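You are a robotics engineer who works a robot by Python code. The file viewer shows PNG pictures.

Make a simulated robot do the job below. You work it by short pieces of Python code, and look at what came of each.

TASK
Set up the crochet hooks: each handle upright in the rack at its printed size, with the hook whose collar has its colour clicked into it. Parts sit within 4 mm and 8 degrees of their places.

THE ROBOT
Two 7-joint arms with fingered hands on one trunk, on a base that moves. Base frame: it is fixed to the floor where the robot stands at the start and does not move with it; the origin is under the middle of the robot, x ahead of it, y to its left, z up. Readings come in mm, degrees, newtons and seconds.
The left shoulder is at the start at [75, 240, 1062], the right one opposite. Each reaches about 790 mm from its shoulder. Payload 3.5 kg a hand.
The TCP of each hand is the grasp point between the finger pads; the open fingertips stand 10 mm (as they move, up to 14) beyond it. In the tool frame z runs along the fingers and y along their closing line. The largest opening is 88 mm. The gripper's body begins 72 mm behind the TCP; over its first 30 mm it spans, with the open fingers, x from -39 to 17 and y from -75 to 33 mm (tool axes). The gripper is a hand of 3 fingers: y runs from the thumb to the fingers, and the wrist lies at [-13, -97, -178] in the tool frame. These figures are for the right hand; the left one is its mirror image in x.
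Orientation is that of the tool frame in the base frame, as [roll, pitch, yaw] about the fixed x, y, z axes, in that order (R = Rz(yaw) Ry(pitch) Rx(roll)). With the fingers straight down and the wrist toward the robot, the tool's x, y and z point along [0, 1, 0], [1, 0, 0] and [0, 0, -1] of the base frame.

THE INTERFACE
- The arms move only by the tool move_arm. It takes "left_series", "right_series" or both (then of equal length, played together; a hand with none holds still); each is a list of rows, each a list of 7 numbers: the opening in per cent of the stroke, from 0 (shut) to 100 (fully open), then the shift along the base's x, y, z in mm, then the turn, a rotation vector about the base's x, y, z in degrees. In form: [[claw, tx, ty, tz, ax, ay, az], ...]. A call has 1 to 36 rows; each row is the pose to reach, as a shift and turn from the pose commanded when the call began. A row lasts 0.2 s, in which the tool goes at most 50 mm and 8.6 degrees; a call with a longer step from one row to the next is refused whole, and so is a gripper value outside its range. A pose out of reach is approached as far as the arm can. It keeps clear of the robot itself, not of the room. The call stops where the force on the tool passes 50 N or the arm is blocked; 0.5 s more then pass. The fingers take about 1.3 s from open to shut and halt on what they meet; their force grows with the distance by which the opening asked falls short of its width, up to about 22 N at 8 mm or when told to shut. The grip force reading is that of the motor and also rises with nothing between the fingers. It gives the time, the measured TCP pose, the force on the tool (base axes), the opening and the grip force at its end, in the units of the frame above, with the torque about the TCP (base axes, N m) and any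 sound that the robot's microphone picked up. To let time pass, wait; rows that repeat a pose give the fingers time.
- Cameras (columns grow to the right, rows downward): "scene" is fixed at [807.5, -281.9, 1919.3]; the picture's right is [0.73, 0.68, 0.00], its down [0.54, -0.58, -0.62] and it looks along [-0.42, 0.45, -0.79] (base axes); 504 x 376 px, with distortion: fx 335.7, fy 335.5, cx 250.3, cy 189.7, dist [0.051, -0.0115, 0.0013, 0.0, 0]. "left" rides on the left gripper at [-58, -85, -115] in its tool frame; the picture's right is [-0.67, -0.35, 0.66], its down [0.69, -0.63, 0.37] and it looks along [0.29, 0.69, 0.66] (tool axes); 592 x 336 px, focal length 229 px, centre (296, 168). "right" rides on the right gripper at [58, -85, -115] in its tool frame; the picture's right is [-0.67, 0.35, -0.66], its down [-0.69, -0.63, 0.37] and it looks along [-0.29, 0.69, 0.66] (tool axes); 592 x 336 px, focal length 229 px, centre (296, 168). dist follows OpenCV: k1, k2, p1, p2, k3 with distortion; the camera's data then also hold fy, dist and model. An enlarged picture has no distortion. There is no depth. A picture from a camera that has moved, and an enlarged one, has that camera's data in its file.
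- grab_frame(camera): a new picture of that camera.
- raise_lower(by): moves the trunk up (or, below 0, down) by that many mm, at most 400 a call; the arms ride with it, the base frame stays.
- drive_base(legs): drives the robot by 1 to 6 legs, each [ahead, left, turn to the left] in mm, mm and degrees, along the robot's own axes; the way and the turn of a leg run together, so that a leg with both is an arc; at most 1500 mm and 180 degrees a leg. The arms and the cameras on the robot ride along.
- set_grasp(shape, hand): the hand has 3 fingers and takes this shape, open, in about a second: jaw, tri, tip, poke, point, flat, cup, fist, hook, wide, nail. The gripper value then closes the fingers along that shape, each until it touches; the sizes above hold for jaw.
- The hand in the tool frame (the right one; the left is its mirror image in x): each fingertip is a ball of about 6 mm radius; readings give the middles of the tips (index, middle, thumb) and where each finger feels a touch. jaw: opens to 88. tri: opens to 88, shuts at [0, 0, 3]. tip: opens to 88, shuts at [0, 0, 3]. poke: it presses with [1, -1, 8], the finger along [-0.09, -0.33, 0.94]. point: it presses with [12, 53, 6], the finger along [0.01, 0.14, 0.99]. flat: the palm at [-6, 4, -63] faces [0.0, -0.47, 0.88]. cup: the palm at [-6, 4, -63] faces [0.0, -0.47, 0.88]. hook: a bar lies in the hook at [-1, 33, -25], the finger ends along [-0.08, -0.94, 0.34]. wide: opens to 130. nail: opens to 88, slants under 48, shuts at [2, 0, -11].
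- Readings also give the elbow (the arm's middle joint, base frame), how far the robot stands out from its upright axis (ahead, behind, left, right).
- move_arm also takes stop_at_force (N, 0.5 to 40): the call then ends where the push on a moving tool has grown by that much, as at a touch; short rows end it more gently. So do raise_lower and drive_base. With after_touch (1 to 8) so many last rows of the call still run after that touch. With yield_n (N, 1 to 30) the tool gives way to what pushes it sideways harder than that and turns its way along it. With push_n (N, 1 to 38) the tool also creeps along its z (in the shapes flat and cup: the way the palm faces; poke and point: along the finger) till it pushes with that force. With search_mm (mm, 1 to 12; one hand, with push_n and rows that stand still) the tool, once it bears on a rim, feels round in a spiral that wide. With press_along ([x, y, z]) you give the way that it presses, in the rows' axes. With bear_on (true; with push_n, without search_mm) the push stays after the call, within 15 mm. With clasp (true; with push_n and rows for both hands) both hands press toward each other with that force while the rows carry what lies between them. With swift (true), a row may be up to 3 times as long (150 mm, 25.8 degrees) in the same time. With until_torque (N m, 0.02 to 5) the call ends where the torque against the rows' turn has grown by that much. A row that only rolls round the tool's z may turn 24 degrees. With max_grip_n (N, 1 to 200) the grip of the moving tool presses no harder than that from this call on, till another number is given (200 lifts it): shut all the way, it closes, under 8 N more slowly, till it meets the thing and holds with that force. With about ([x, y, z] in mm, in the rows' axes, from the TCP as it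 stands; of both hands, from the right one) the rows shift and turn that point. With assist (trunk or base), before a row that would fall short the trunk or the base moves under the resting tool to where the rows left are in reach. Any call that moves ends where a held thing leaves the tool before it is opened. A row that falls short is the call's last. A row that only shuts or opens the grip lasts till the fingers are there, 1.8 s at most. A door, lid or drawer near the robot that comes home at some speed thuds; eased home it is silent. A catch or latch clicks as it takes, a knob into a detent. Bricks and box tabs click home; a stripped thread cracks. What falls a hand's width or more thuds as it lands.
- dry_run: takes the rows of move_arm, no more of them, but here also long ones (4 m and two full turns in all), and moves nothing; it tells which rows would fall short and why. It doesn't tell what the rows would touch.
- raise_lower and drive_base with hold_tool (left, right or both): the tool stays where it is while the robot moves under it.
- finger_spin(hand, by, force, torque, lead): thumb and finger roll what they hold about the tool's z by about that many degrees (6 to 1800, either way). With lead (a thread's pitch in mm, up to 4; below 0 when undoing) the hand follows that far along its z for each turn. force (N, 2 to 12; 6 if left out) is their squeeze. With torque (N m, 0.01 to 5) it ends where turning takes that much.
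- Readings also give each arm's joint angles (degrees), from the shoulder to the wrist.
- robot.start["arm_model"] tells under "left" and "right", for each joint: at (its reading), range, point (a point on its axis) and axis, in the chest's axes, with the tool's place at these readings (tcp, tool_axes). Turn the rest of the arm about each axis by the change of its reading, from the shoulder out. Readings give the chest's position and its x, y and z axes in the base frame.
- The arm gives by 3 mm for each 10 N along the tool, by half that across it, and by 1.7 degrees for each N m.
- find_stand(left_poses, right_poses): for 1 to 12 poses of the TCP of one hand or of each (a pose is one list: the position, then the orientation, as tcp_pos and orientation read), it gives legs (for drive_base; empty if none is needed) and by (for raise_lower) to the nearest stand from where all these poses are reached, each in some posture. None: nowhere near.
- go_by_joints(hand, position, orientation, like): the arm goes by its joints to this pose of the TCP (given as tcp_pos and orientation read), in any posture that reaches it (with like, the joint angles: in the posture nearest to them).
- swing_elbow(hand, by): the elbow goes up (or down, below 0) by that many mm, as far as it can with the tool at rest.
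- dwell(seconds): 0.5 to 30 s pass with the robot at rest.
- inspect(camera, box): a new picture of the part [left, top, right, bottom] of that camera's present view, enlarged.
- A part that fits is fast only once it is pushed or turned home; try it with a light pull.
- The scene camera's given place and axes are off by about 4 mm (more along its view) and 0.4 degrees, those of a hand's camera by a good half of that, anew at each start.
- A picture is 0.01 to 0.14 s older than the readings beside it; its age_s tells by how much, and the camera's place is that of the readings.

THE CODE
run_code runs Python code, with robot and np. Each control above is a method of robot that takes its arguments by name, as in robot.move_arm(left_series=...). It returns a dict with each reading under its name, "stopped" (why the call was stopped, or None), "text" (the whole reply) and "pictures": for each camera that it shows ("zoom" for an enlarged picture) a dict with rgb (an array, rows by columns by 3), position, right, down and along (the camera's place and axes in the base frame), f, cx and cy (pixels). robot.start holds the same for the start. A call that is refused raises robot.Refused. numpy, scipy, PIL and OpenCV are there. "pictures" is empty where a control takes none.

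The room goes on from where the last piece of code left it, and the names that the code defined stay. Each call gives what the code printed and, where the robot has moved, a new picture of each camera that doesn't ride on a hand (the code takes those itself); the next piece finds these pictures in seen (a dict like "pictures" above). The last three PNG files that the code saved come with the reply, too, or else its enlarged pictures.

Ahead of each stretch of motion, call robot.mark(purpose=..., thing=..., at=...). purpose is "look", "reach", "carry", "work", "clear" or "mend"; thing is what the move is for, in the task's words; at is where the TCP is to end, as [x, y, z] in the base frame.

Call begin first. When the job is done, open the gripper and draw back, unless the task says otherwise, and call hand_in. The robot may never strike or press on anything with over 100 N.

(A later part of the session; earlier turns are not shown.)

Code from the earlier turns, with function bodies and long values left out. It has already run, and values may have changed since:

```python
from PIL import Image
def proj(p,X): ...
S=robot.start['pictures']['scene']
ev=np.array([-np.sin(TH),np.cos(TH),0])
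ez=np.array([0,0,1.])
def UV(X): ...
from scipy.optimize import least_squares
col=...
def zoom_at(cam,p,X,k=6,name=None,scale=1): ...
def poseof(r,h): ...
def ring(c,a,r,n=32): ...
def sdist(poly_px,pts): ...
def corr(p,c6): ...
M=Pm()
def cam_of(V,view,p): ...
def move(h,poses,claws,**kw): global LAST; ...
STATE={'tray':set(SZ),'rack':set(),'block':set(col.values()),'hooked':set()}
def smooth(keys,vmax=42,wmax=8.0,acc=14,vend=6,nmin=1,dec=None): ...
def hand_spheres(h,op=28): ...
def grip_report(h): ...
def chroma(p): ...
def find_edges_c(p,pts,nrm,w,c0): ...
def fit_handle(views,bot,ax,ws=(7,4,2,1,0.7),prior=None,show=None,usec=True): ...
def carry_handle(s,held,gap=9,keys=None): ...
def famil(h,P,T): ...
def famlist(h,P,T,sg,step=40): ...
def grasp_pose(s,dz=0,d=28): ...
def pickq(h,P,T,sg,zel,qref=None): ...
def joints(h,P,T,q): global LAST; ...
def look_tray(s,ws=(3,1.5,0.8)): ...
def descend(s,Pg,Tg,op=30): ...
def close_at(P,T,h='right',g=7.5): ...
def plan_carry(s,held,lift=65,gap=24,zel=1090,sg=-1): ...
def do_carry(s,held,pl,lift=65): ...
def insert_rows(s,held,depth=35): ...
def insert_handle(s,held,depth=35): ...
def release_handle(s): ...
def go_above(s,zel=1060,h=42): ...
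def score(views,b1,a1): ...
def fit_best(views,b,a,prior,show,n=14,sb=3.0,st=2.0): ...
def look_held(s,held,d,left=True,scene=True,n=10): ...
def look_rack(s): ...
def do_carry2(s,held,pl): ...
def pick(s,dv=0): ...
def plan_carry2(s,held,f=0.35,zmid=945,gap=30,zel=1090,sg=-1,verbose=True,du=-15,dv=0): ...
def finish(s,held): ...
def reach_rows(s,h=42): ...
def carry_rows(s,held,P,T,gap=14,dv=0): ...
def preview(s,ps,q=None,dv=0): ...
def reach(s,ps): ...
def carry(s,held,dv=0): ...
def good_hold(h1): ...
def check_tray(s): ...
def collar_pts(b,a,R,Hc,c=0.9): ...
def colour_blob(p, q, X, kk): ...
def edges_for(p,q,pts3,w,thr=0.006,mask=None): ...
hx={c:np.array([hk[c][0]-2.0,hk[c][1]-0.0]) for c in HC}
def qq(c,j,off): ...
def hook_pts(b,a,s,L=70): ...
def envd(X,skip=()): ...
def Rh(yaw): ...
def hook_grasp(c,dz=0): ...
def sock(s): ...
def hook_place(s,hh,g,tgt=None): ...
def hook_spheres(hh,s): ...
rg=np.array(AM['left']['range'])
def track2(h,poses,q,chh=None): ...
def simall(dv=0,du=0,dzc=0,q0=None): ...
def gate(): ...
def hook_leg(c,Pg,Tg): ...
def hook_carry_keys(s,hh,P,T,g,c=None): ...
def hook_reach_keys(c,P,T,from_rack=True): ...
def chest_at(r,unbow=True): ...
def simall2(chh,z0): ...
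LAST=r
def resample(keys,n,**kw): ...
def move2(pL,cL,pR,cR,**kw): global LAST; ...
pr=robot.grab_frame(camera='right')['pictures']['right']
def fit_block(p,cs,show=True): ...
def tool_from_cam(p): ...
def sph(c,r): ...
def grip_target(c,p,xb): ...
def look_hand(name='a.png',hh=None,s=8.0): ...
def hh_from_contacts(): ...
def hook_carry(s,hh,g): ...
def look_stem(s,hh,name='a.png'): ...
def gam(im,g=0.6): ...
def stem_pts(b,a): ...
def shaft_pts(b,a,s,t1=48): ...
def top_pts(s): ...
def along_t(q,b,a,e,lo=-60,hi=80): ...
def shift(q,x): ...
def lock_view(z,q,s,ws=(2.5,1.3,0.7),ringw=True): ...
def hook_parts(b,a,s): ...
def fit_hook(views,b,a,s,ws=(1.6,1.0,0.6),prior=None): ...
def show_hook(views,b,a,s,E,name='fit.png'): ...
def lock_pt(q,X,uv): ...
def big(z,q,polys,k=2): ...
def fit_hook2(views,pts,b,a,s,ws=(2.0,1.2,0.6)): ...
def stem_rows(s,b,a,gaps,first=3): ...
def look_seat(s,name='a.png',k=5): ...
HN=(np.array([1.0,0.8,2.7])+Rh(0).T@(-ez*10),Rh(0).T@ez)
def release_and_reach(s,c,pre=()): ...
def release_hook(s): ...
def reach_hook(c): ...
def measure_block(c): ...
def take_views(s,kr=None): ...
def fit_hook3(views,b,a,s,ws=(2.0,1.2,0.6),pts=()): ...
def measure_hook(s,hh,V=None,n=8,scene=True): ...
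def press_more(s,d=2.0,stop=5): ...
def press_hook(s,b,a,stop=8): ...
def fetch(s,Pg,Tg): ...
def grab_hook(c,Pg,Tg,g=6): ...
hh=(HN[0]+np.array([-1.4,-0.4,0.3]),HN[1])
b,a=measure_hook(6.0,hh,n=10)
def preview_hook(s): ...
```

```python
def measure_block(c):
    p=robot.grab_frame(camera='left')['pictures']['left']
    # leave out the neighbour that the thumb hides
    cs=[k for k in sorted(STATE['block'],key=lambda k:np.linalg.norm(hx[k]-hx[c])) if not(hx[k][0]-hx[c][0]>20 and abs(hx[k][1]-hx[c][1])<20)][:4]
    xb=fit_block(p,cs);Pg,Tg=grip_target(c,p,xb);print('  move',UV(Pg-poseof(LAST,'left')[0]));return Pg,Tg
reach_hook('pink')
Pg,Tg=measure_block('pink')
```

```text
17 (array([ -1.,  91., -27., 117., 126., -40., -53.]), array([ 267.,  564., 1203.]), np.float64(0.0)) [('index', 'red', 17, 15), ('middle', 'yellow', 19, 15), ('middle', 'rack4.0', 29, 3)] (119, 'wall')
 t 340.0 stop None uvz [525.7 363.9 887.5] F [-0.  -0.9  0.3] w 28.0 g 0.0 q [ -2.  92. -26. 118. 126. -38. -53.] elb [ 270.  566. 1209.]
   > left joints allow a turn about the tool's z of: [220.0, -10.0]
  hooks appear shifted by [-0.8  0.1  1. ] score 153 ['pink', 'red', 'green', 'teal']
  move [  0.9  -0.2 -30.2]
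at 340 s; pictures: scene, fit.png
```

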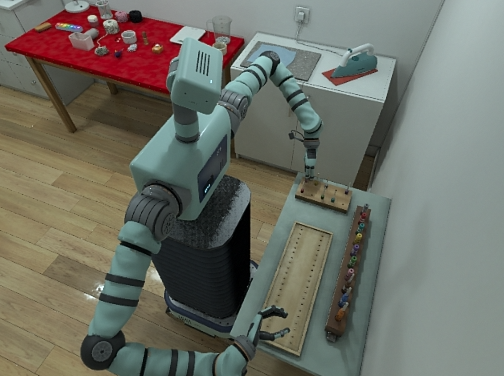

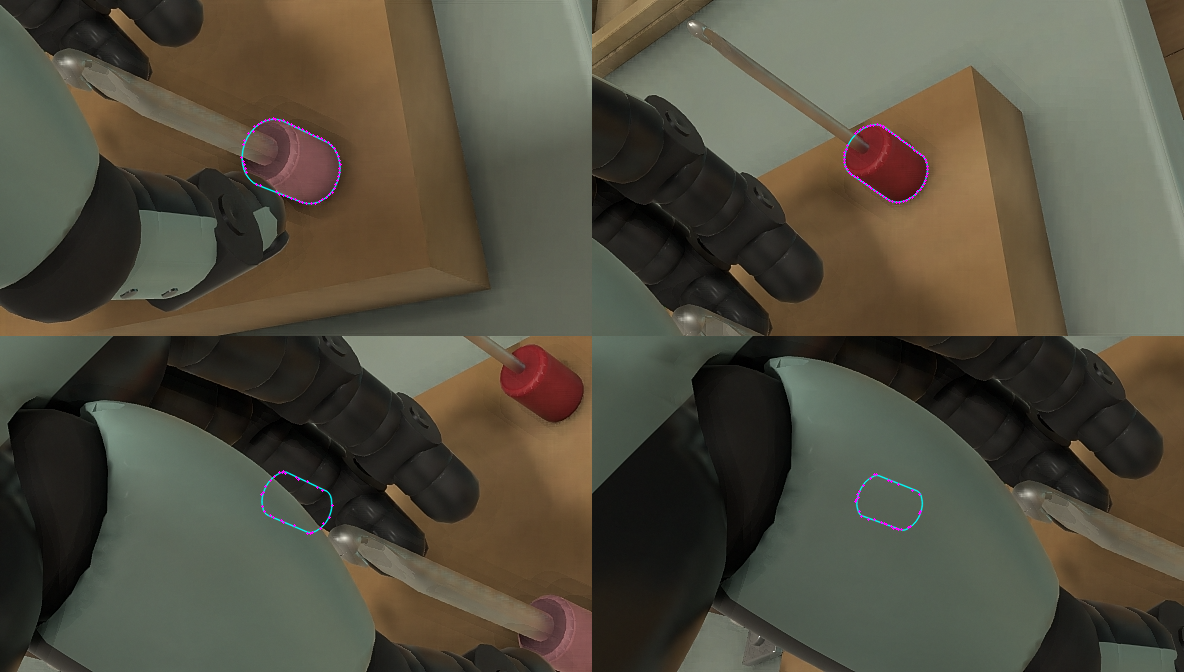

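```python
def measure_block(c):
    p=robot.grab_frame(camera='left')['pictures']['left']
    cs=[k for k in sorted(STATE['block'],key=lambda k:np.linalg.norm(hx[k]-hx[c])) if hx[k][0]-hx[c][0]<20 or (hx[k][1]-hx[c][1]>30 and hx[k][0]-hx[c][0]<60)][:4]
    xb=fit_block(p,cs);Pg,Tg=grip_target(c,p,xb);print('  move',UV(Pg-poseof(LAST,'left')[0]));return Pg,Tg
hh=fetch(5.5,Pg,Tg)
b,a=measure_hook(5.5,hh,n=10)
```

```text
t 341.8 stop None uvz [527.3 363.2 858. ] F [ 0.1 -0.3  1.5] w 25.4 g 0.0 q [ -0.  88. -29. 116. 122. -38. -53.] elb [ 268.  565. 1180.]
   > left joints allow a turn about the tool's z of: [220.0, -10.0]
 t 344.3 stop None uvz [527.2 363.  857.6] F [-0.2  0.9 -0.2] w 9.1 g 4.4 q [ -0.  88. -29. 116. 122. -38. -53.] elb [ 267.  568. 1181.]
   > left_mean force: [-0.02, -0.02, -0.05]
   > left_touch: [[-3.0, 6.3, 3.1], [4.3, 3.5, 2.5], [-0.4, -5.9, 2.0]]
   > right_mean force: [-0.15, 0.01, -0.08]
   > left joints allow a turn about the tool's z of: [210.0, -10.0]
  tips [[-4.2, 9.4, 2.1], [8.5, 7.6, 3.4], [0.1, -11.6, 2.9]] contact minus tip z [ 1.  -0.9 -0.9] mean -0.3 span 20.4
  hh [-0.1 -0.2 12.8]
17 (array([ 68.,  24., -59.,  80.,  63., -73.,  59.]), array([ 540.,  300., 1106.]), np.float64(0.0)) [('held', 'rack5.0', 16, 10), ('index', 'hook6.0', 20, 13)] (132, 'hook6.0')
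 t 348.8 stop None uvz [772.8  -8.1 957.2] F [ 0.6  0.5 -0.3] w 7.1 g 4.0 q [ 69.  25. -58.  83.  65. -76.  60.] elb [ 543.  304. 1111.]
   > left_touch: [[-3.2, 5.9, 3.3], [6.4, 3.0, 2.7], [0.4, -6.2, 1.6]]
   > left joints allow a turn about the tool's z of: [80.0, -100.0]
  tips [[-4.7, 10.2, 3.1], [9.9, 5.6, 3.0], [-0.2, -10.5, 2.5]] contact minus tip z [ 0.2 -0.3 -0.9] mean -0.4 span 19.1
  locks [ 1.7 -0.6] [-0.3 -0.5]
  scores [135, 135, 135, 135, 135, 134, 134, 128, 114, 85] 
  tips [[-0.1, 0.1, 4.8], [-0.1, 0.1, 4.8], [-0.1, 0.1, 4.8]] lean [-1.5 -3.2] in tool [0.1 0.4 2. ]
at 349 s; pictures: scene, fit.png
```

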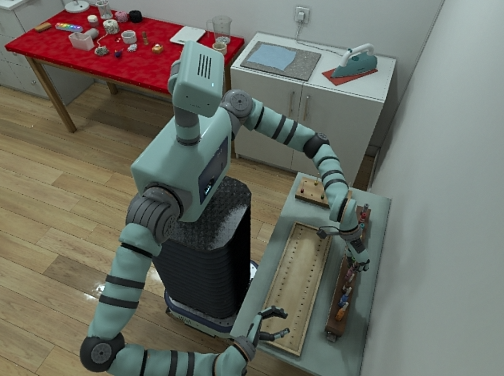

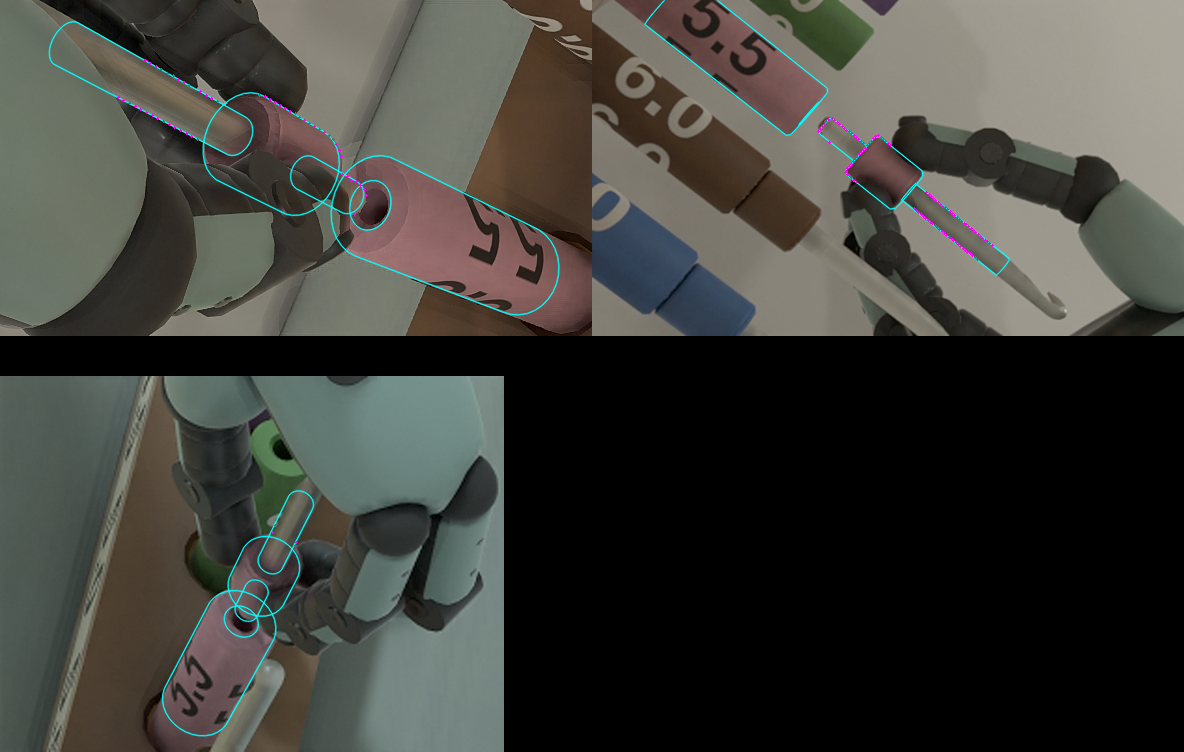

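```python
ok=press_hook(5.5,b,a)
```

```text
t 351.3 stop None uvz [774.3  -5.8 939.9] F [-0.2  0.2  3.7] w 6.5 g 6.1 q [ 66.  25. -57.  82.  64. -71.  58.] elb [ 538.  310. 1099.]
   > left_touch: [[-2.2, 6.2, 2.8], [5.9, 4.1, 3.1], [-0.4, -5.6, 2.8]]
   > left joints allow a turn about the tool's z of: [80.0, -100.0]
   > heard: snap
  tip [  0.9   1.1 -12.5] heard snap
at 351 s; pictures: scene, seat.png
```

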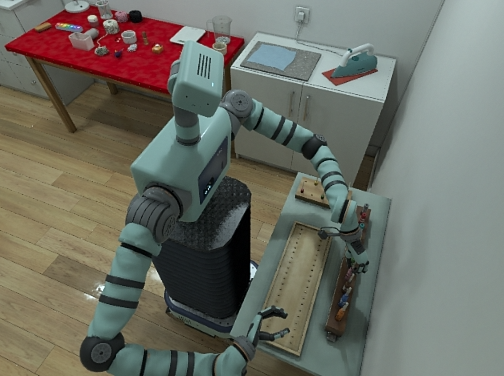

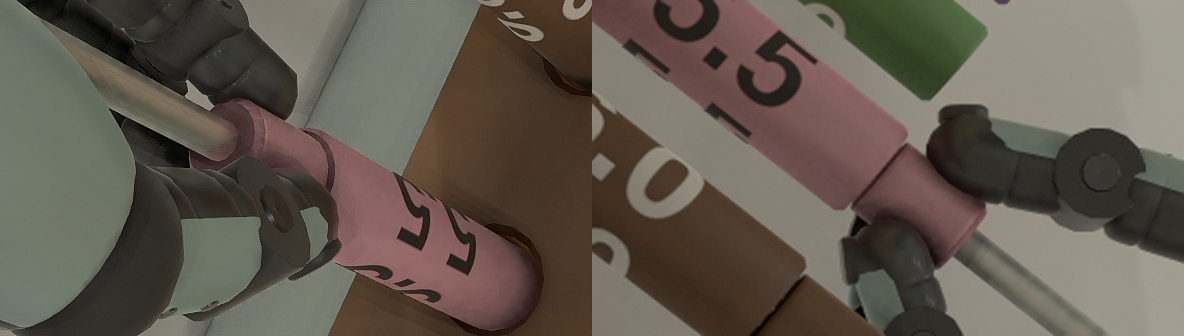

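```python
release_hook(5.5)
assert preview_hook(5.0)
reach_hook('green')
Pg,Tg=measure_block('green')
```

```text
t 353.6 stop None uvz [787.   16.7 969.4] F [-0.4 -0.7 -0.7] w 26.2 g 0.1 q [ 68.  29. -55.  83.  69. -73.  55.] elb [ 542.  322. 1115.]
   > left joints allow a turn about the tool's z of: [80.0, -110.0]
  preview pick (array([ 22.,  72., -39., 106., 109., -51., -33.]), array([ 338.,  536., 1113.]), np.float64(0.0)) place (array([ 67.,  33., -58.,  88.,  67., -74.,  58.]), array([ 535.,  343., 1115.]), np.float64(0.0)) margin 30.0 4 step 14.0 err 0.0
13 (array([ 24.,  76., -37., 109., 112., -52., -30.]), array([ 338.,  542., 1133.]), np.float64(0.0)) [('middle', 'teal', 20, 11), ('thumb', 'grey', 20, 11), ('thumb', 'yellow', 24, 11)] (112, 'yellow')
 t 357.1 stop None uvz [612.1 303.1 887.3] F [-0.   0.2 -0.4] w 26.3 g 0.1 q [ 24.  76. -37. 110. 110. -52. -28.] elb [ 338.  545. 1132.]
   > left joints allow a turn about the tool's z of: [230.0, -120.0]
  hooks appear shifted by [-0.9 -1.4 -0.7] score 235 ['green', 'grey', 'yellow', 'red']
  move [ -1.1   1.4 -30.6]
at 357 s; pictures: scene, fit.png
```

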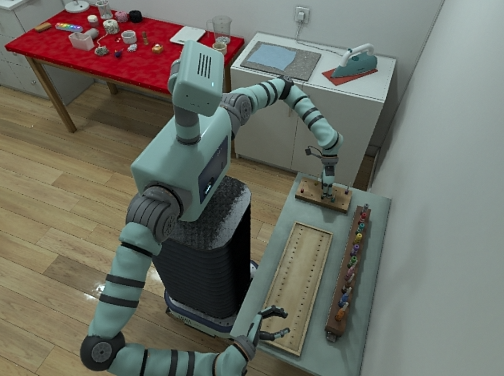

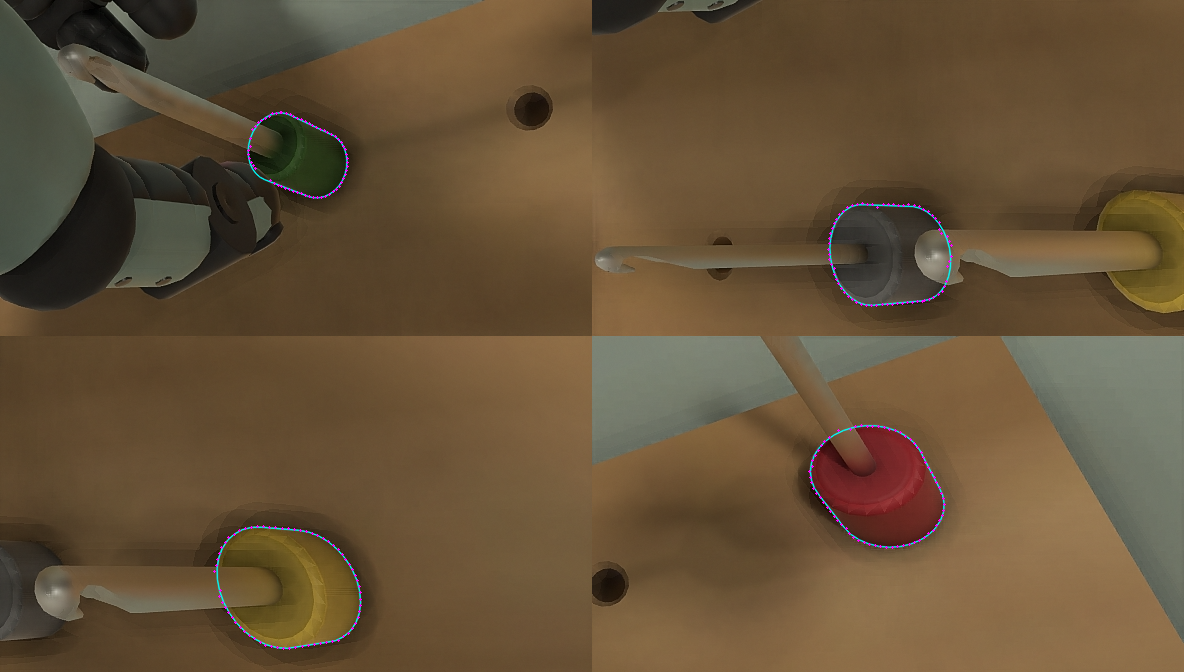

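```python
hh=fetch(5.0,Pg,Tg)
b,a=measure_hook(5.0,hh,n=10)
```

```text
t 358.8 stop None uvz [611.3 305.3 857.1] F [ 0.2 -0.2  0. ] w 25.6 g 0.1 q [ 22.  72. -38. 107. 108. -50. -32.] elb [ 338.  542. 1116.]
   > left joints allow a turn about the tool's z of: [220.0, -160.0]
 t 360.7 stop None uvz [611.3 305.2 857.3] F [ 0.6 -0.3  0.5] w 6.5 g 4.3 q [ 22.  72. -38. 107. 108. -50. -32.] elb [ 338.  542. 1116.]
   > left_mean force: [0.17, -0.02, 0.09]
   > left_touch: [[-3.4, 5.5, 3.2], [5.9, 4.0, 2.5], [0.0, -5.6, 2.2]]
   > right_mean force: [0.1, 0.07, -0.05]
   > left joints allow a turn about the tool's z of: [220.0, -160.0]
  tips [[-4.8, 9.4, 2.8], [9.1, 6.5, 3.6], [0.4, -10.6, 1.9]] contact minus tip z [ 0.4 -1.1  0.3] mean 0.1 span 19.0
  hh [ 0.6 -0.  12.8]
14 (array([ 65.,  32., -58.,  86.,  65., -72.,  57.]), array([ 531.,  340., 1106.]), np.float64(0.0)) [('held', 'rack4.5', 17, 7), ('index', 'hook5.5', 20, 10)] (90, 'yellow')
 t 364.7 stop None uvz [773.2  37.7 958.5] F [-0.4  0.  -0.6] w 6.1 g 5.5 q [ 66.  32. -57.  89.  66. -75.  58.] elb [ 534.  344. 1112.]
   > left_touch: [[-4.5, 6.8, 2.8], [6.0, 3.7, 3.0], [-0.7, -6.1, 1.7]]
   > left joints allow a turn about the tool's z of: [90.0, -110.0]
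  tips [[-4.9, 9.2, 3.4], [9.1, 6.4, 3.0], [-1.1, -9.7, 2.0]] contact minus tip z [-0.6  0.  -0.3] mean -0.3 span 17.9
  locks [-0.8 -2. ] [-0.5 -0.5]
  scores [150, 150, 150, 149, 147, 140, 96, 93, 92, 66] 
  tips [[-0.0, -1.8, 4.7], [-0.0, -1.8, 4.7], [-0.0, -1.8, 4.7]] lean [-0.5  1. ] in tool [-0.5 -0.6  3.9]
at 365 s; pictures: scene, fit.png
```

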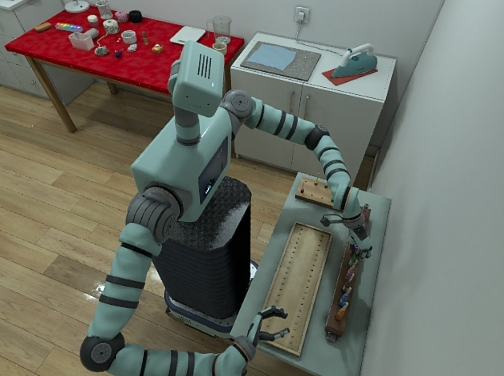

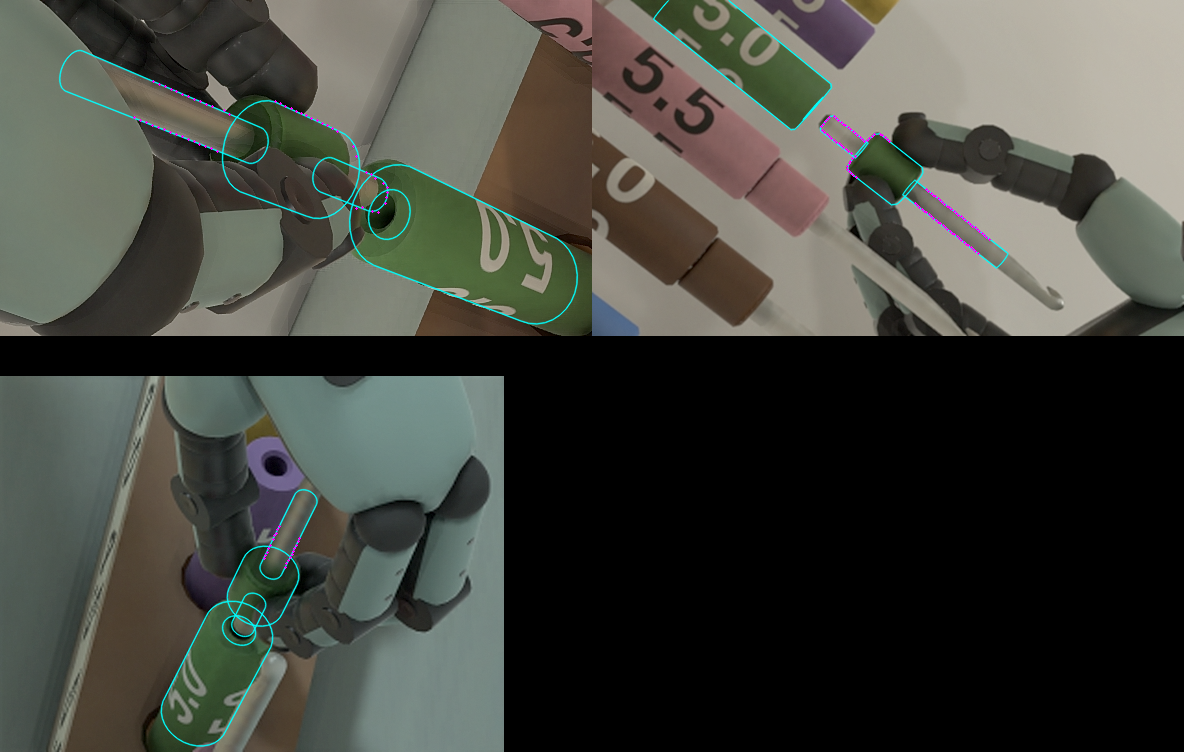

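```python
def lock_left(z,q,s,mk):
    t=sock(s);parts=[(top_pts(s),0.008,'side'),(ring(t,ez,7.2),0.004,'all'),(ring(t,ez,3.8),0.004,'all'),(ring(t-ez*1.1,ez,2.75),0.008,'all')]
    best=None
    for x0 in ((1.5,0),(0,0),(3,0),(1.5,1.5),(1.5,-1.5),(0,-1.5),(0,1.5)):
        x=np.array(x0,float)
        for w in (1.5,0.8,0.45):
            E=[]
            for pts,thr,kind in parts:
                e,kk=edges_for(z,shift(q,x),pts,w if kind=='side' else min(w,0.7),thr)
                if kind=='side' and len(e): tt=along_t(shift(q,x),t,ez,e);e=e[tt>-22]
                for m in mk:
                    if len(e): e=e[sdist(m,e)>0]
                E.append((pts,e,kk))
            f=lambda x:np.concatenate([sdist(proj(shift(q,x),pts),e)/kk for pts,e,kk in E if len(e)]+[x*0.05])
            x=least_squares(f,x,loss='cauchy',f_scale=max(0.1,w/6),x_scale=1.0).x
        sc=np.exp(-(f(x)/0.2)**2).sum()
        if best is None or sc>best[0]: best=(sc,x)
    return shift(q,best[1]),best[1]
def thumb_mask(p,z):
    Pc,Tc=tool_from_cam(p);q0=corr(z,M.v['cl']);th=np.array(LAST['left_fingertips'][2]);th=np.array([0,th[1],2.0])
    return [proj(q0,np.vstack([sph(Pc+Tc@th,7.3),sph(Pc+Tc@(th+[0,-9,-13]),9.0),sph(Pc+Tc@(th+[0,-18,-34]),9.5)]))]
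def take_views(s,kr=None):
    p=robot.grab_frame(camera='left')['pictures']['left'];X=sock(s)+ez*22
    dist=np.linalg.norm(pr['position']-X);kr=kr or min(9,max(4,dist/62))
    zl=zoom_at('left',p,X,k=5);zr=zoom_at('right',pr,sock(s)+ez*28,k=kr);zs=zoom_at('scene',S,X,k=14)
    ql,xl=lock_left(zl,corr(zl,M.v['cl']),s,thumb_mask(p,zl));qr,xr,_=lock_view(zr,shift(corr(zr,M.v['cr']),(-0.2,-0.8)),s);print('  locks',xl,xr)
    return p,zl,ql,zr,qr,zs,cam_of(M.v,'s',zs)
b,a=measure_hook(5.0,hh,n=10)
```

```text
locks [ 1.1 -1.2] [-0.5 -0.5]
  scores [157, 157, 156, 155, 155, 144, 139, 88, 73, 63] 
  tips [[-0.0, -1.9, 3.8], [-0.0, -1.9, 3.8], [-0.0, -1.9, 3.8]] lean [-0.5  1.1] in tool [0.2 0.5 3.2]
at 365 s; pictures: fit.png
```

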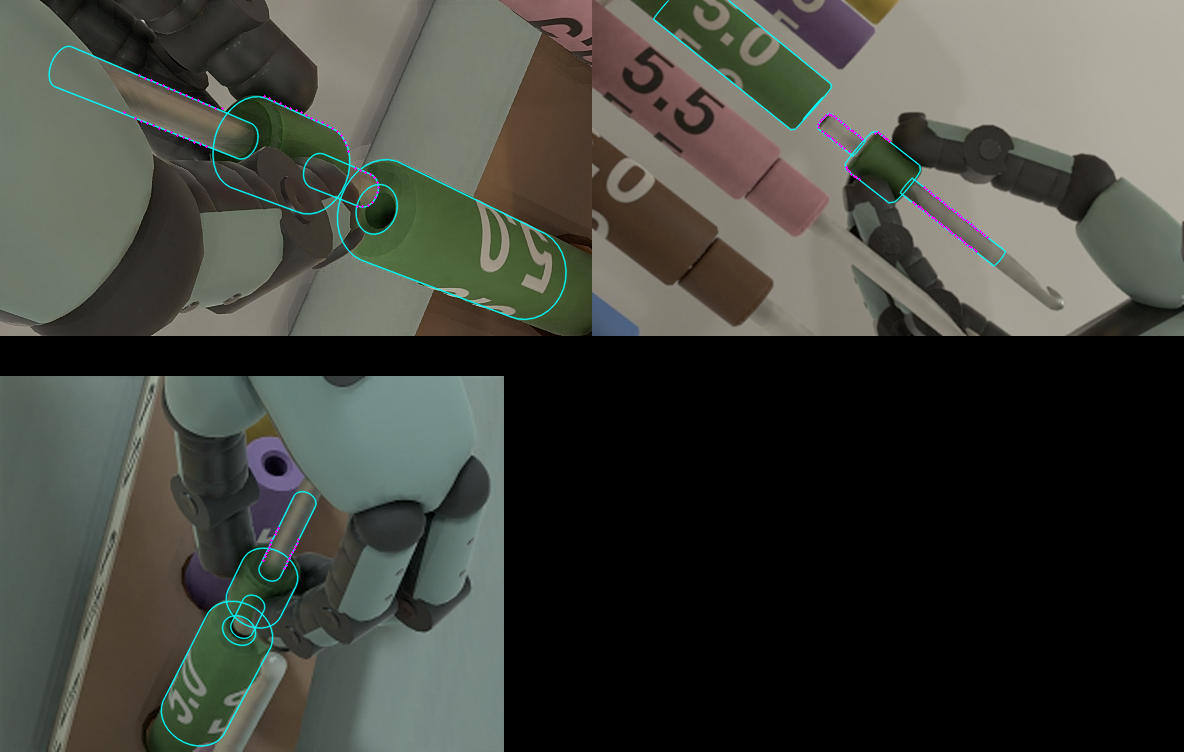

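```python
ok=press_hook(5.0,b,a)
```

```text
t 367.0 stop None uvz [773.1  38.6 940.9] F [0.1 0.4 2.9] w 6.3 g 6.0 q [ 65.  32. -58.  87.  65. -74.  58.] elb [ 532.  344. 1104.]
   > left_touch: [[-3.9, 6.0, 2.9], [6.3, 4.0, 3.5], [-0.9, -6.0, 1.9]]
   > left joints allow a turn about the tool's z of: [90.0, -110.0]
   > heard: snap
  tip [ -0.4  -0.5 -13.8] heard snap
at 367 s; pictures: scene, seat.png
```

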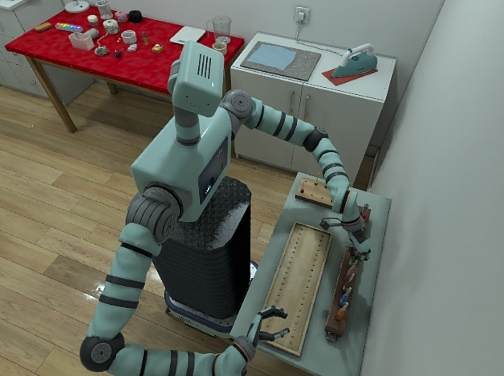

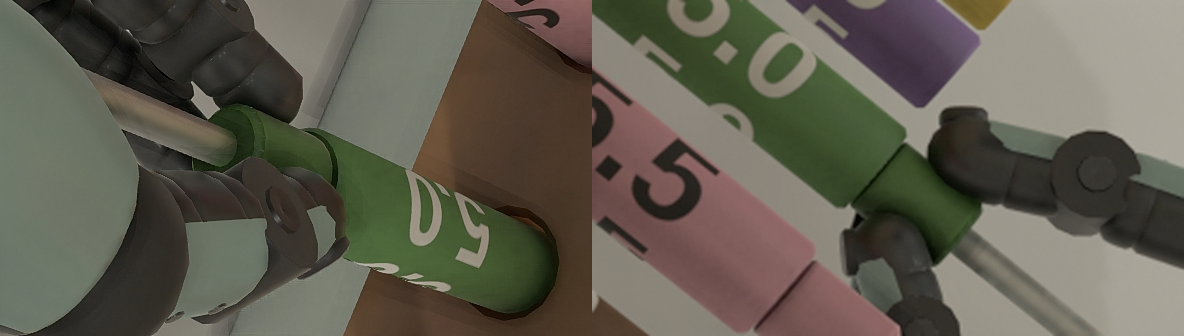

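```python
release_hook(5.0)
GATE=(728,225,968,-50)
assert preview_hook(4.5)
reach_hook('purple')
Pg,Tg=measure_block('purple')
```

```text
t 369.3 stop None uvz [787.3  61.5 968.6] F [ 0.2  0.2 -0.2] w 27.0 g 0.1 q [ 67.  35. -55.  87.  70. -75.  54.] elb [ 532.  356. 1124.]
   > left joints allow a turn about the tool's z of: [80.0, -120.0]
  preview pick (array([ 33.,  64., -37.,  79., 124., -67., -47.]), array([ 387.,  508., 1096.]), np.float64(0.0)) place (array([ 66.,  41., -59.,  92.,  70., -70.,  55.]), array([ 523.,  382., 1126.]), np.float64(0.0)) margin 35.0 5 step 18.0 err 0.0
12 (array([ 34.,  67., -37.,  82., 126., -68., -43.]), array([ 385.,  516., 1112.]), np.float64(0.0)) [('middle', 'rack4.0', 29, 1), ('index', 'rack4.0', 29, 1), ('index', 'rack4.5', 29, 0)] (131, 'wall')
 t 372.7 stop None uvz [696.1 364.8 887.3] F [ 0.1  0.4 -0.2] w 27.0 g 0.1 q [ 32.  66. -34.  84. 124. -69. -41.] elb [ 383.  520. 1106.]
   > left joints allow a turn about the tool's z of: [200.0, -140.0]
  hooks appear shifted by [0.2 1.4 0.5] score 238 ['purple', 'teal', 'grey', 'yellow']
  move [ -0.8  -0.3 -30.6]
at 373 s; pictures: scene, fit.png
```

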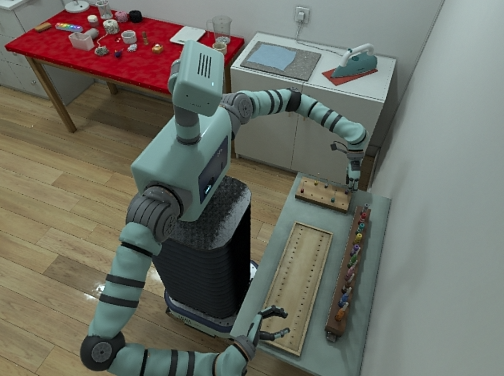

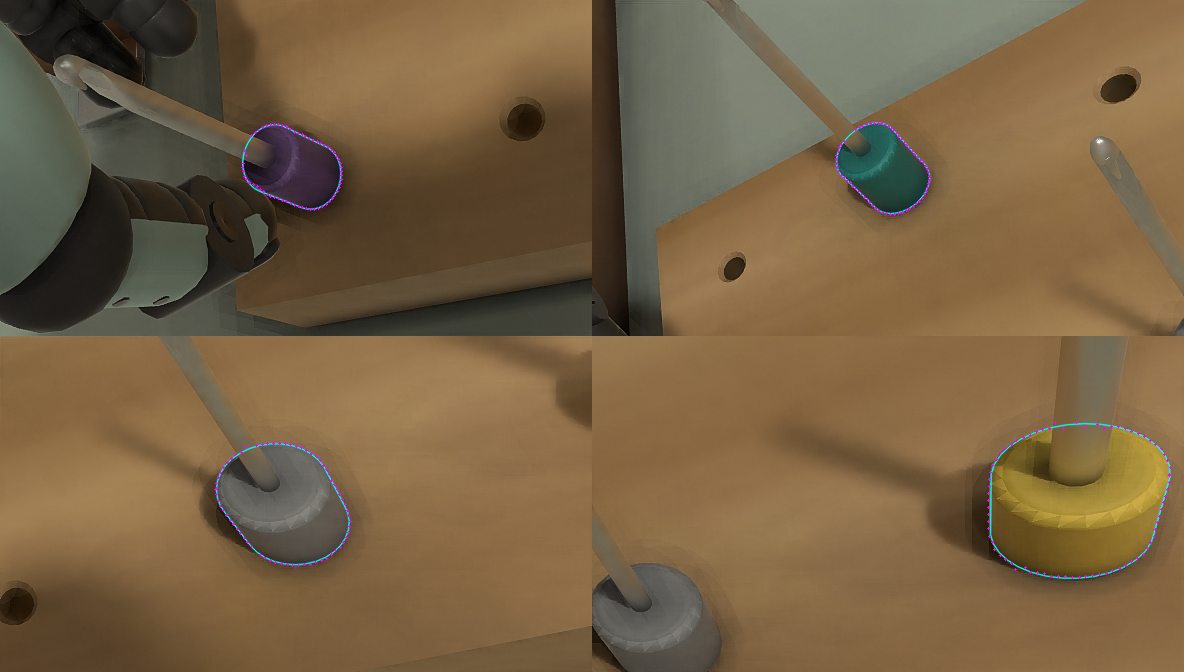

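```python
hh=fetch(4.5,Pg,Tg)
b,a=measure_hook(4.5,hh,n=10)
```

```text
t 374.5 stop None uvz [694.4 365.  857. ] F [0.5 0.7 0.4] w 25.8 g 0.0 q [ 31.  63. -34.  80. 122. -68. -45.] elb [ 384.  512. 1089.]
   > left joints allow a turn about the tool's z of: [200.0, -160.0]
 t 376.3 stop None uvz [694.5 364.9 856.6] F [ 0.5 -0.6  0.7] w 7.8 g 4.7 q [ 31.  63. -34.  80. 122. -68. -45.] elb [ 383.  513. 1092.]
   > left_mean force: [0.07, -0.08, 0.31]
   > left_touch: [[-2.0, 5.3, 3.9], [6.4, 4.9, 3.1], [1.3, -7.7, 2.4]]
   > right_mean force: [-0.06, 0.02, -0.17]
   > left joints allow a turn about the tool's z of: [200.0, -160.0]
  tips [[-4.7, 7.9, 2.9], [9.4, 8.0, 2.8], [-0.1, -11.1, 2.2]] contact minus tip z [1.  0.3 0.2] mean 0.5 span 19.0
  hh [ 1.2 -0.5 12.8]
13 (array([ 63.,  39., -57.,  90.,  67., -70.,  53.]), array([ 518.,  377., 1108.]), np.float64(0.0)) [('held', 'rack4.0', 15, 6), ('index', 'hook5.0', 19, 9)] (122, 'grey')
 t 379.9 stop None uvz [773.7  82.2 959.4] F [ 0.6 -0.2  0.3] w 7.0 g 5.8 q [ 63.  39. -55.  93.  69. -74.  55.] elb [ 522.  379. 1112.]
   > left_touch: [[-2.7, 3.5, 3.3], [6.0, 4.7, 2.7], [0.2, -5.7, 2.0]]
   > left joints allow a turn about the tool's z of: [100.0, -90.0]
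  tips [[-6.5, 7.3, 2.9], [9.4, 8.0, 2.8], [-1.3, -10.7, 2.1]] contact minus tip z [ 0.4 -0.1 -0.1] mean 0.1 span 18.2
  locks [ 0.4 -1.5] [-1.5  0.2]
  scores [143, 143, 142, 142, 142, 142, 119, 108, 106, 76] 
  tips [[1.3, -1.3, 6.0], [1.3, -1.3, 6.0], [1.3, -1.3, 6.0]] lean [-0.8 -1.2] in tool [ 1.9 -0.1  2.2]
at 380 s; pictures: scene, fit.png
```

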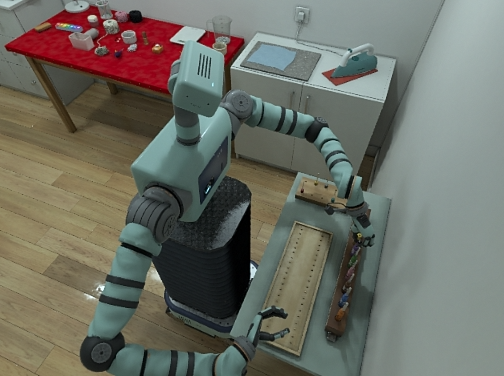

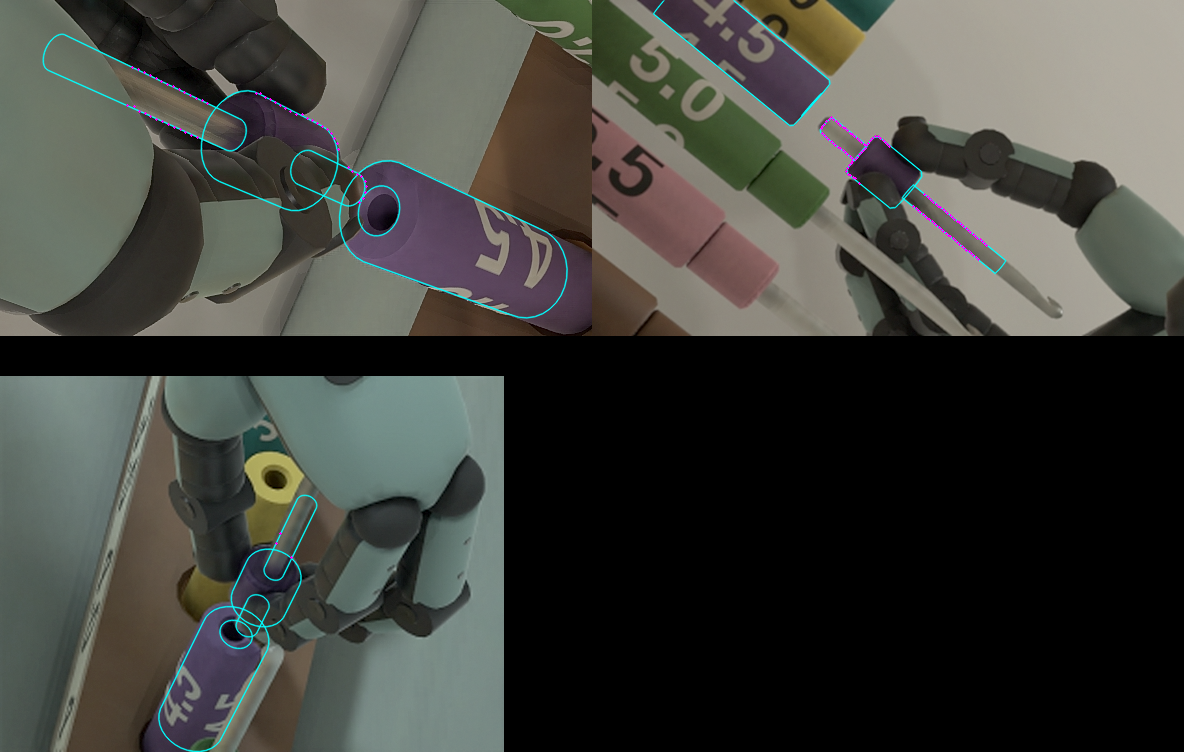

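```python
V=take_views(4.5);p,zl,ql,zr,qr,zs,qs_=V;s=4.5
pol=list(hook_parts(b,a,s).values())+[top_pts(s),ring(sock(s),ez,3.8)]
Image.fromarray(big(zr,qr,pol,4)[150:820,600:1700]).save('a.png')
```

```text
locks [ 0.5 -1.5] [-1.5  0.2]
at 380 s; pictures: a.png
```

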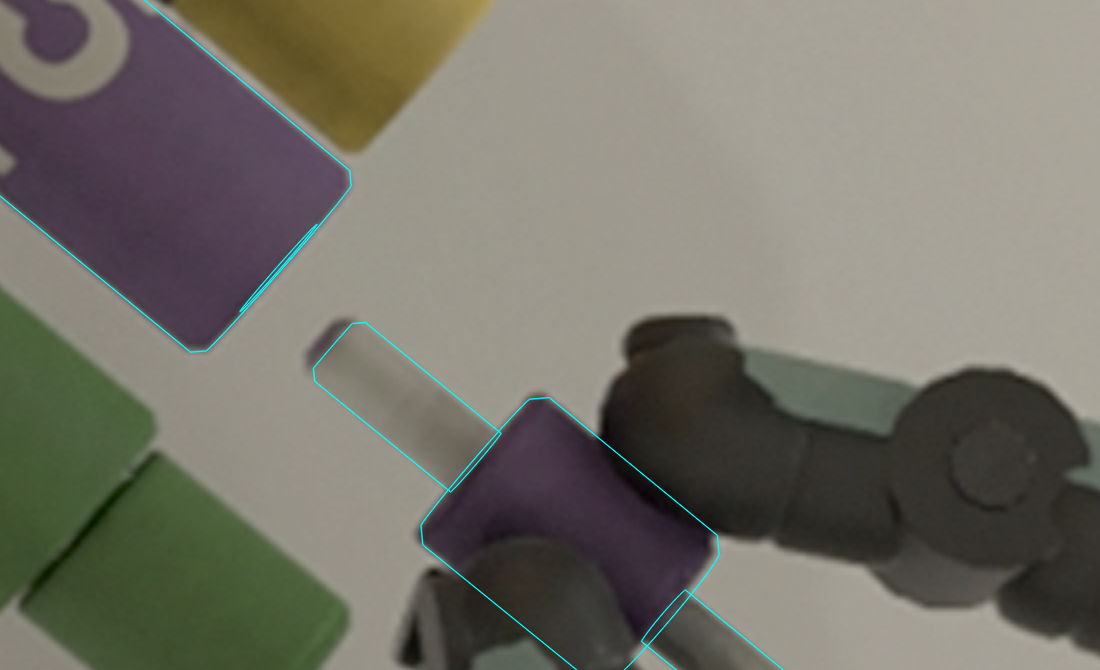

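```python
ok=press_hook(4.5,b,a)
```

```text
t 382.2 stop None uvz [771.6  84.1 940.6] F [0.7 0.5 5.2] w 7.1 g 6.3 q [ 61.  39. -55.  91.  68. -70.  52.] elb [ 516.  381. 1101.]
   > left_touch: [[-2.0, 4.0, 2.7], [7.2, 4.8, 1.4], [1.2, -5.7, 2.2]]
   > left joints allow a turn about the tool's z of: [90.0, -120.0]
   > heard: snap
  tip [ -1.1   0.  -12.9] heard snap
at 382 s; pictures: scene, seat.png
```

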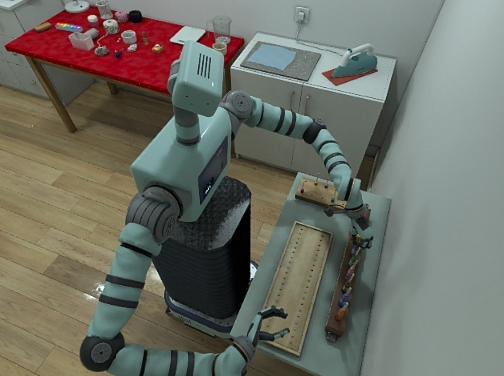

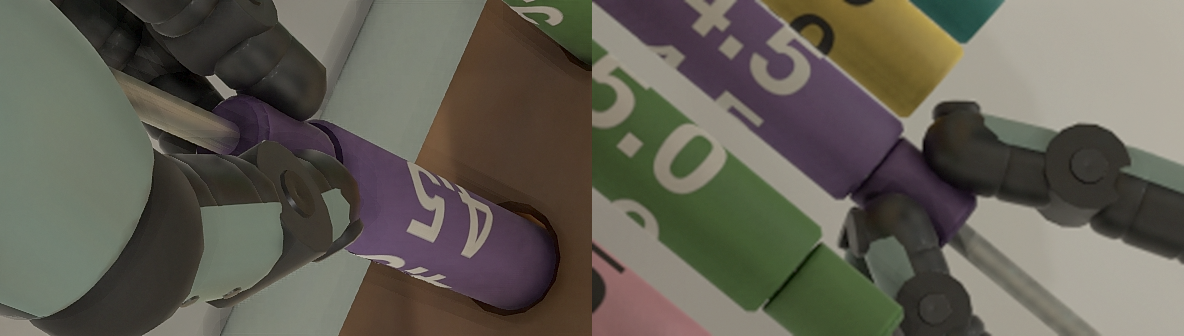

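```python
release_hook(4.5)
GATE=(690,230,968,-50)
assert preview_hook(4.0)
reach_hook('yellow')
Pg,Tg=measure_block('yellow')
```

```text
t 385.5 stop None uvz [785.6 107.5 968.9] F [0.9 0.2 0.3] w 26.7 g 0.0 q [ 63.  42. -53.  91.  74. -71.  49.] elb [ 516.  395. 1119.]
   > left joints allow a turn about the tool's z of: [90.0, -90.0]
  preview pick (array([ 10.,  82., -33., 107., 123., -46., -50.]), array([ 294.,  557., 1153.]), np.float64(0.0)) place (array([ 61.,  47., -55.,  95.,  72., -69.,  50.]), array([ 506.,  414., 1123.]), np.float64(0.0)) margin 28.0 4 step 14.0 err 0.0
13 (array([ 10.,  86., -31., 111., 126., -47., -48.]), array([ 293.,  561., 1176.]), np.float64(0.0)) [('middle', 'grey', 20, 11), ('index', 'hook4.5', 21, 0), ('index', 'rack4.0', 29, 0)] (132, 'wall')
 t 389.2 stop None uvz [568.8 364.5 887.9] F [-1.1  1.5  0.2] w 26.7 g 0.0 q [  9.  86. -30. 111. 125. -47. -47.] elb [ 289.  564. 1176.]
   > left joints allow a turn about the tool's z of: [220.0, -20.0]
  hooks appear shifted by [ 0.3 -0.5 -0.1] score 121 ['yellow', 'red']
  move [ -0.3  -0.2 -30.3]
at 389 s; pictures: scene, fit.png
```

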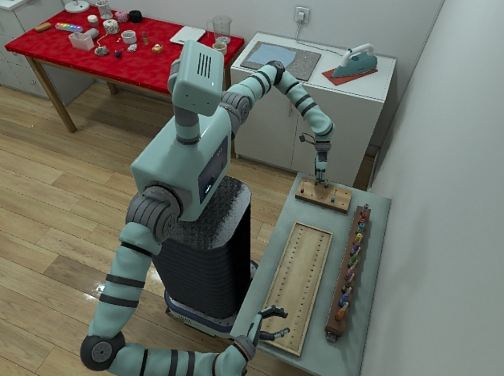

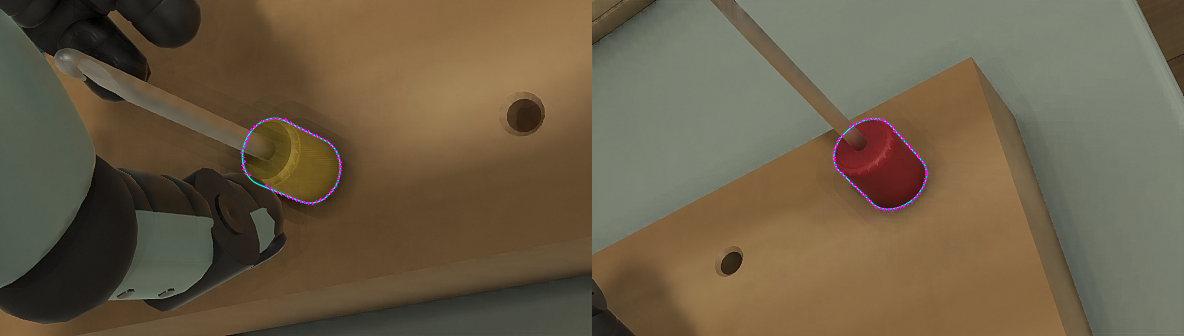

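```python
hh=fetch(4.0,Pg,Tg)
b,a=measure_hook(4.0,hh,n=10)
```

```text
t 390.8 stop None uvz [568.8 364.  857.1] F [-0.3 -0.8  0.6] w 25.8 g 0.0 q [  9.  82. -32. 108. 122. -46. -49.] elb [ 292.  558. 1151.]
   > left joints allow a turn about the tool's z of: [210.0, -20.0]
 t 392.7 stop None uvz [568.8 363.8 857.4] F [-0.4 -0.8  0.8] w 6.7 g 3.9 q [  9.  82. -32. 108. 122. -46. -49.] elb [ 292.  560. 1154.]
   > left_mean force: [-0.06, -0.13, 0.01]
   > left_touch: [[-3.3, 4.6, 4.0], [6.0, 4.9, 2.5], [-0.2, -6.1, 2.6]]
   > right_mean force: [-0.19, -0.17, -0.16]
   > left joints allow a turn about the tool's z of: [210.0, -20.0]
  tips [[-6.6, 7.7, 3.8], [10.1, 7.5, 3.3], [1.2, -11.1, 2.4]] contact minus tip z [ 0.2 -0.8  0.2] mean 0.0 span 18.7
  hh [ 1.  -0.2 12.8]
14 (array([ 60.,  45., -55.,  93.,  70., -67.,  48.]), array([ 502.,  411., 1112.]), np.float64(0.0)) [('index', 'hook4.5', 20, 10), ('held', 'rack3.5', 25, 8)] (134, 'grey')
 t 396.4 stop None uvz [774.1 127.9 958.8] F [ 0.1 -0.4 -0.7] w 5.4 g 4.4 q [ 61.  45. -53.  95.  72. -71.  49.] elb [ 508.  411. 1118.]
   > left_touch: [[-0.5, 3.4, 3.1], [7.0, 5.3, 3.3], [0.6, -5.2, 2.6]]
   > left joints allow a turn about the tool's z of: [100.0, -90.0]
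  tips [[-5.0, 5.8, 3.0], [10.1, 7.5, 3.3], [-0.5, -11.1, 2.8]] contact minus tip z [ 0.1  0.  -0.2] mean -0.1 span 17.5
  locks [ 2.6 -1. ] [-0.9 -0.7]
  scores [131, 131, 124, 122, 120, 97, 89, 81, 78, 75] 
  tips [[1.5, 0.3, 4.7], [1.5, 0.3, 4.8], [0.7, -1.7, 4.5]] lean [0.2 0.1] in tool [ 3.6 -0.4  2.3]
at 396 s; pictures: scene, fit.png
```

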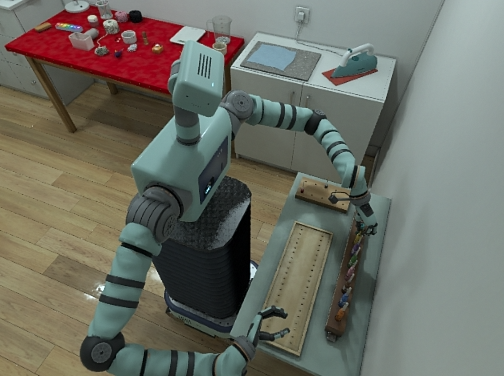

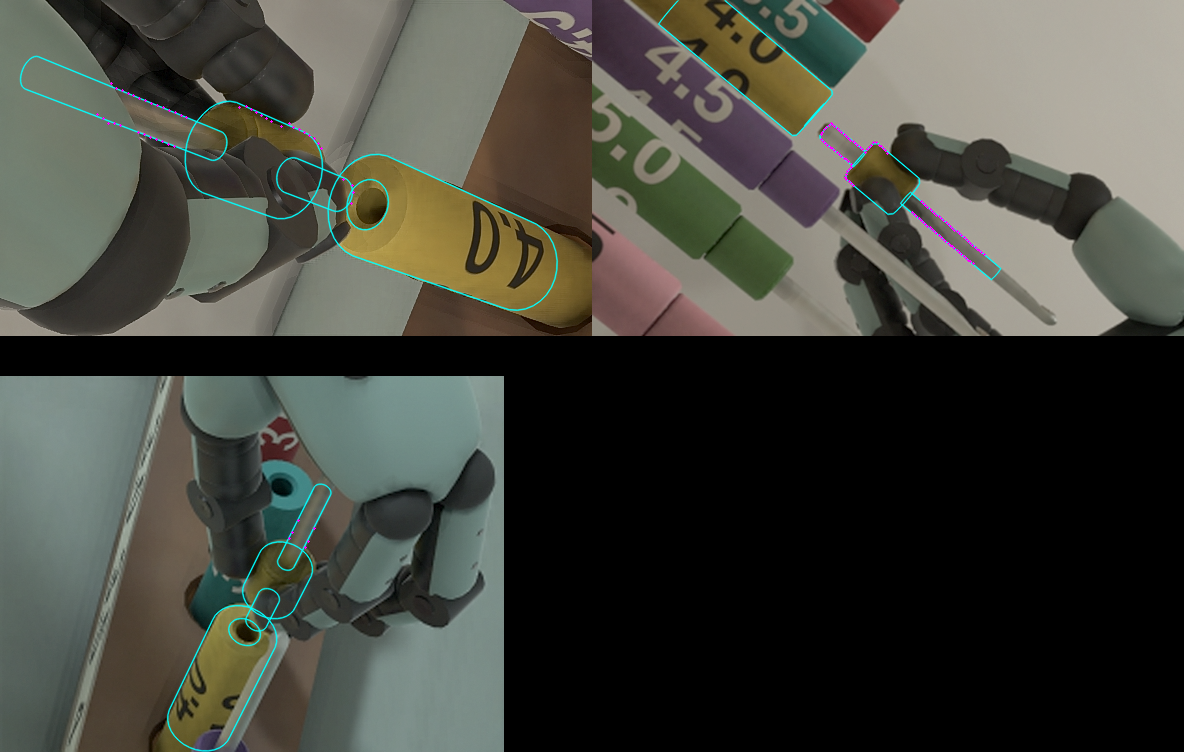

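```python
s=4.0;V=take_views(s);p,zl,ql,zr,qr,zs,qs_=V
pol=list(hook_parts(b,a,s).values())+[top_pts(s),ring(sock(s),ez,3.8)]
Image.fromarray(np.vstack([big(zl,ql,pol,4)[250:1050,350:1650],big(zl,ql,[],4)[250:1050,350:1650]])).save('a.png')
```

```text
locks [ 2.6 -1. ] [-0.9 -0.7]
at 396 s; pictures: a.png
```

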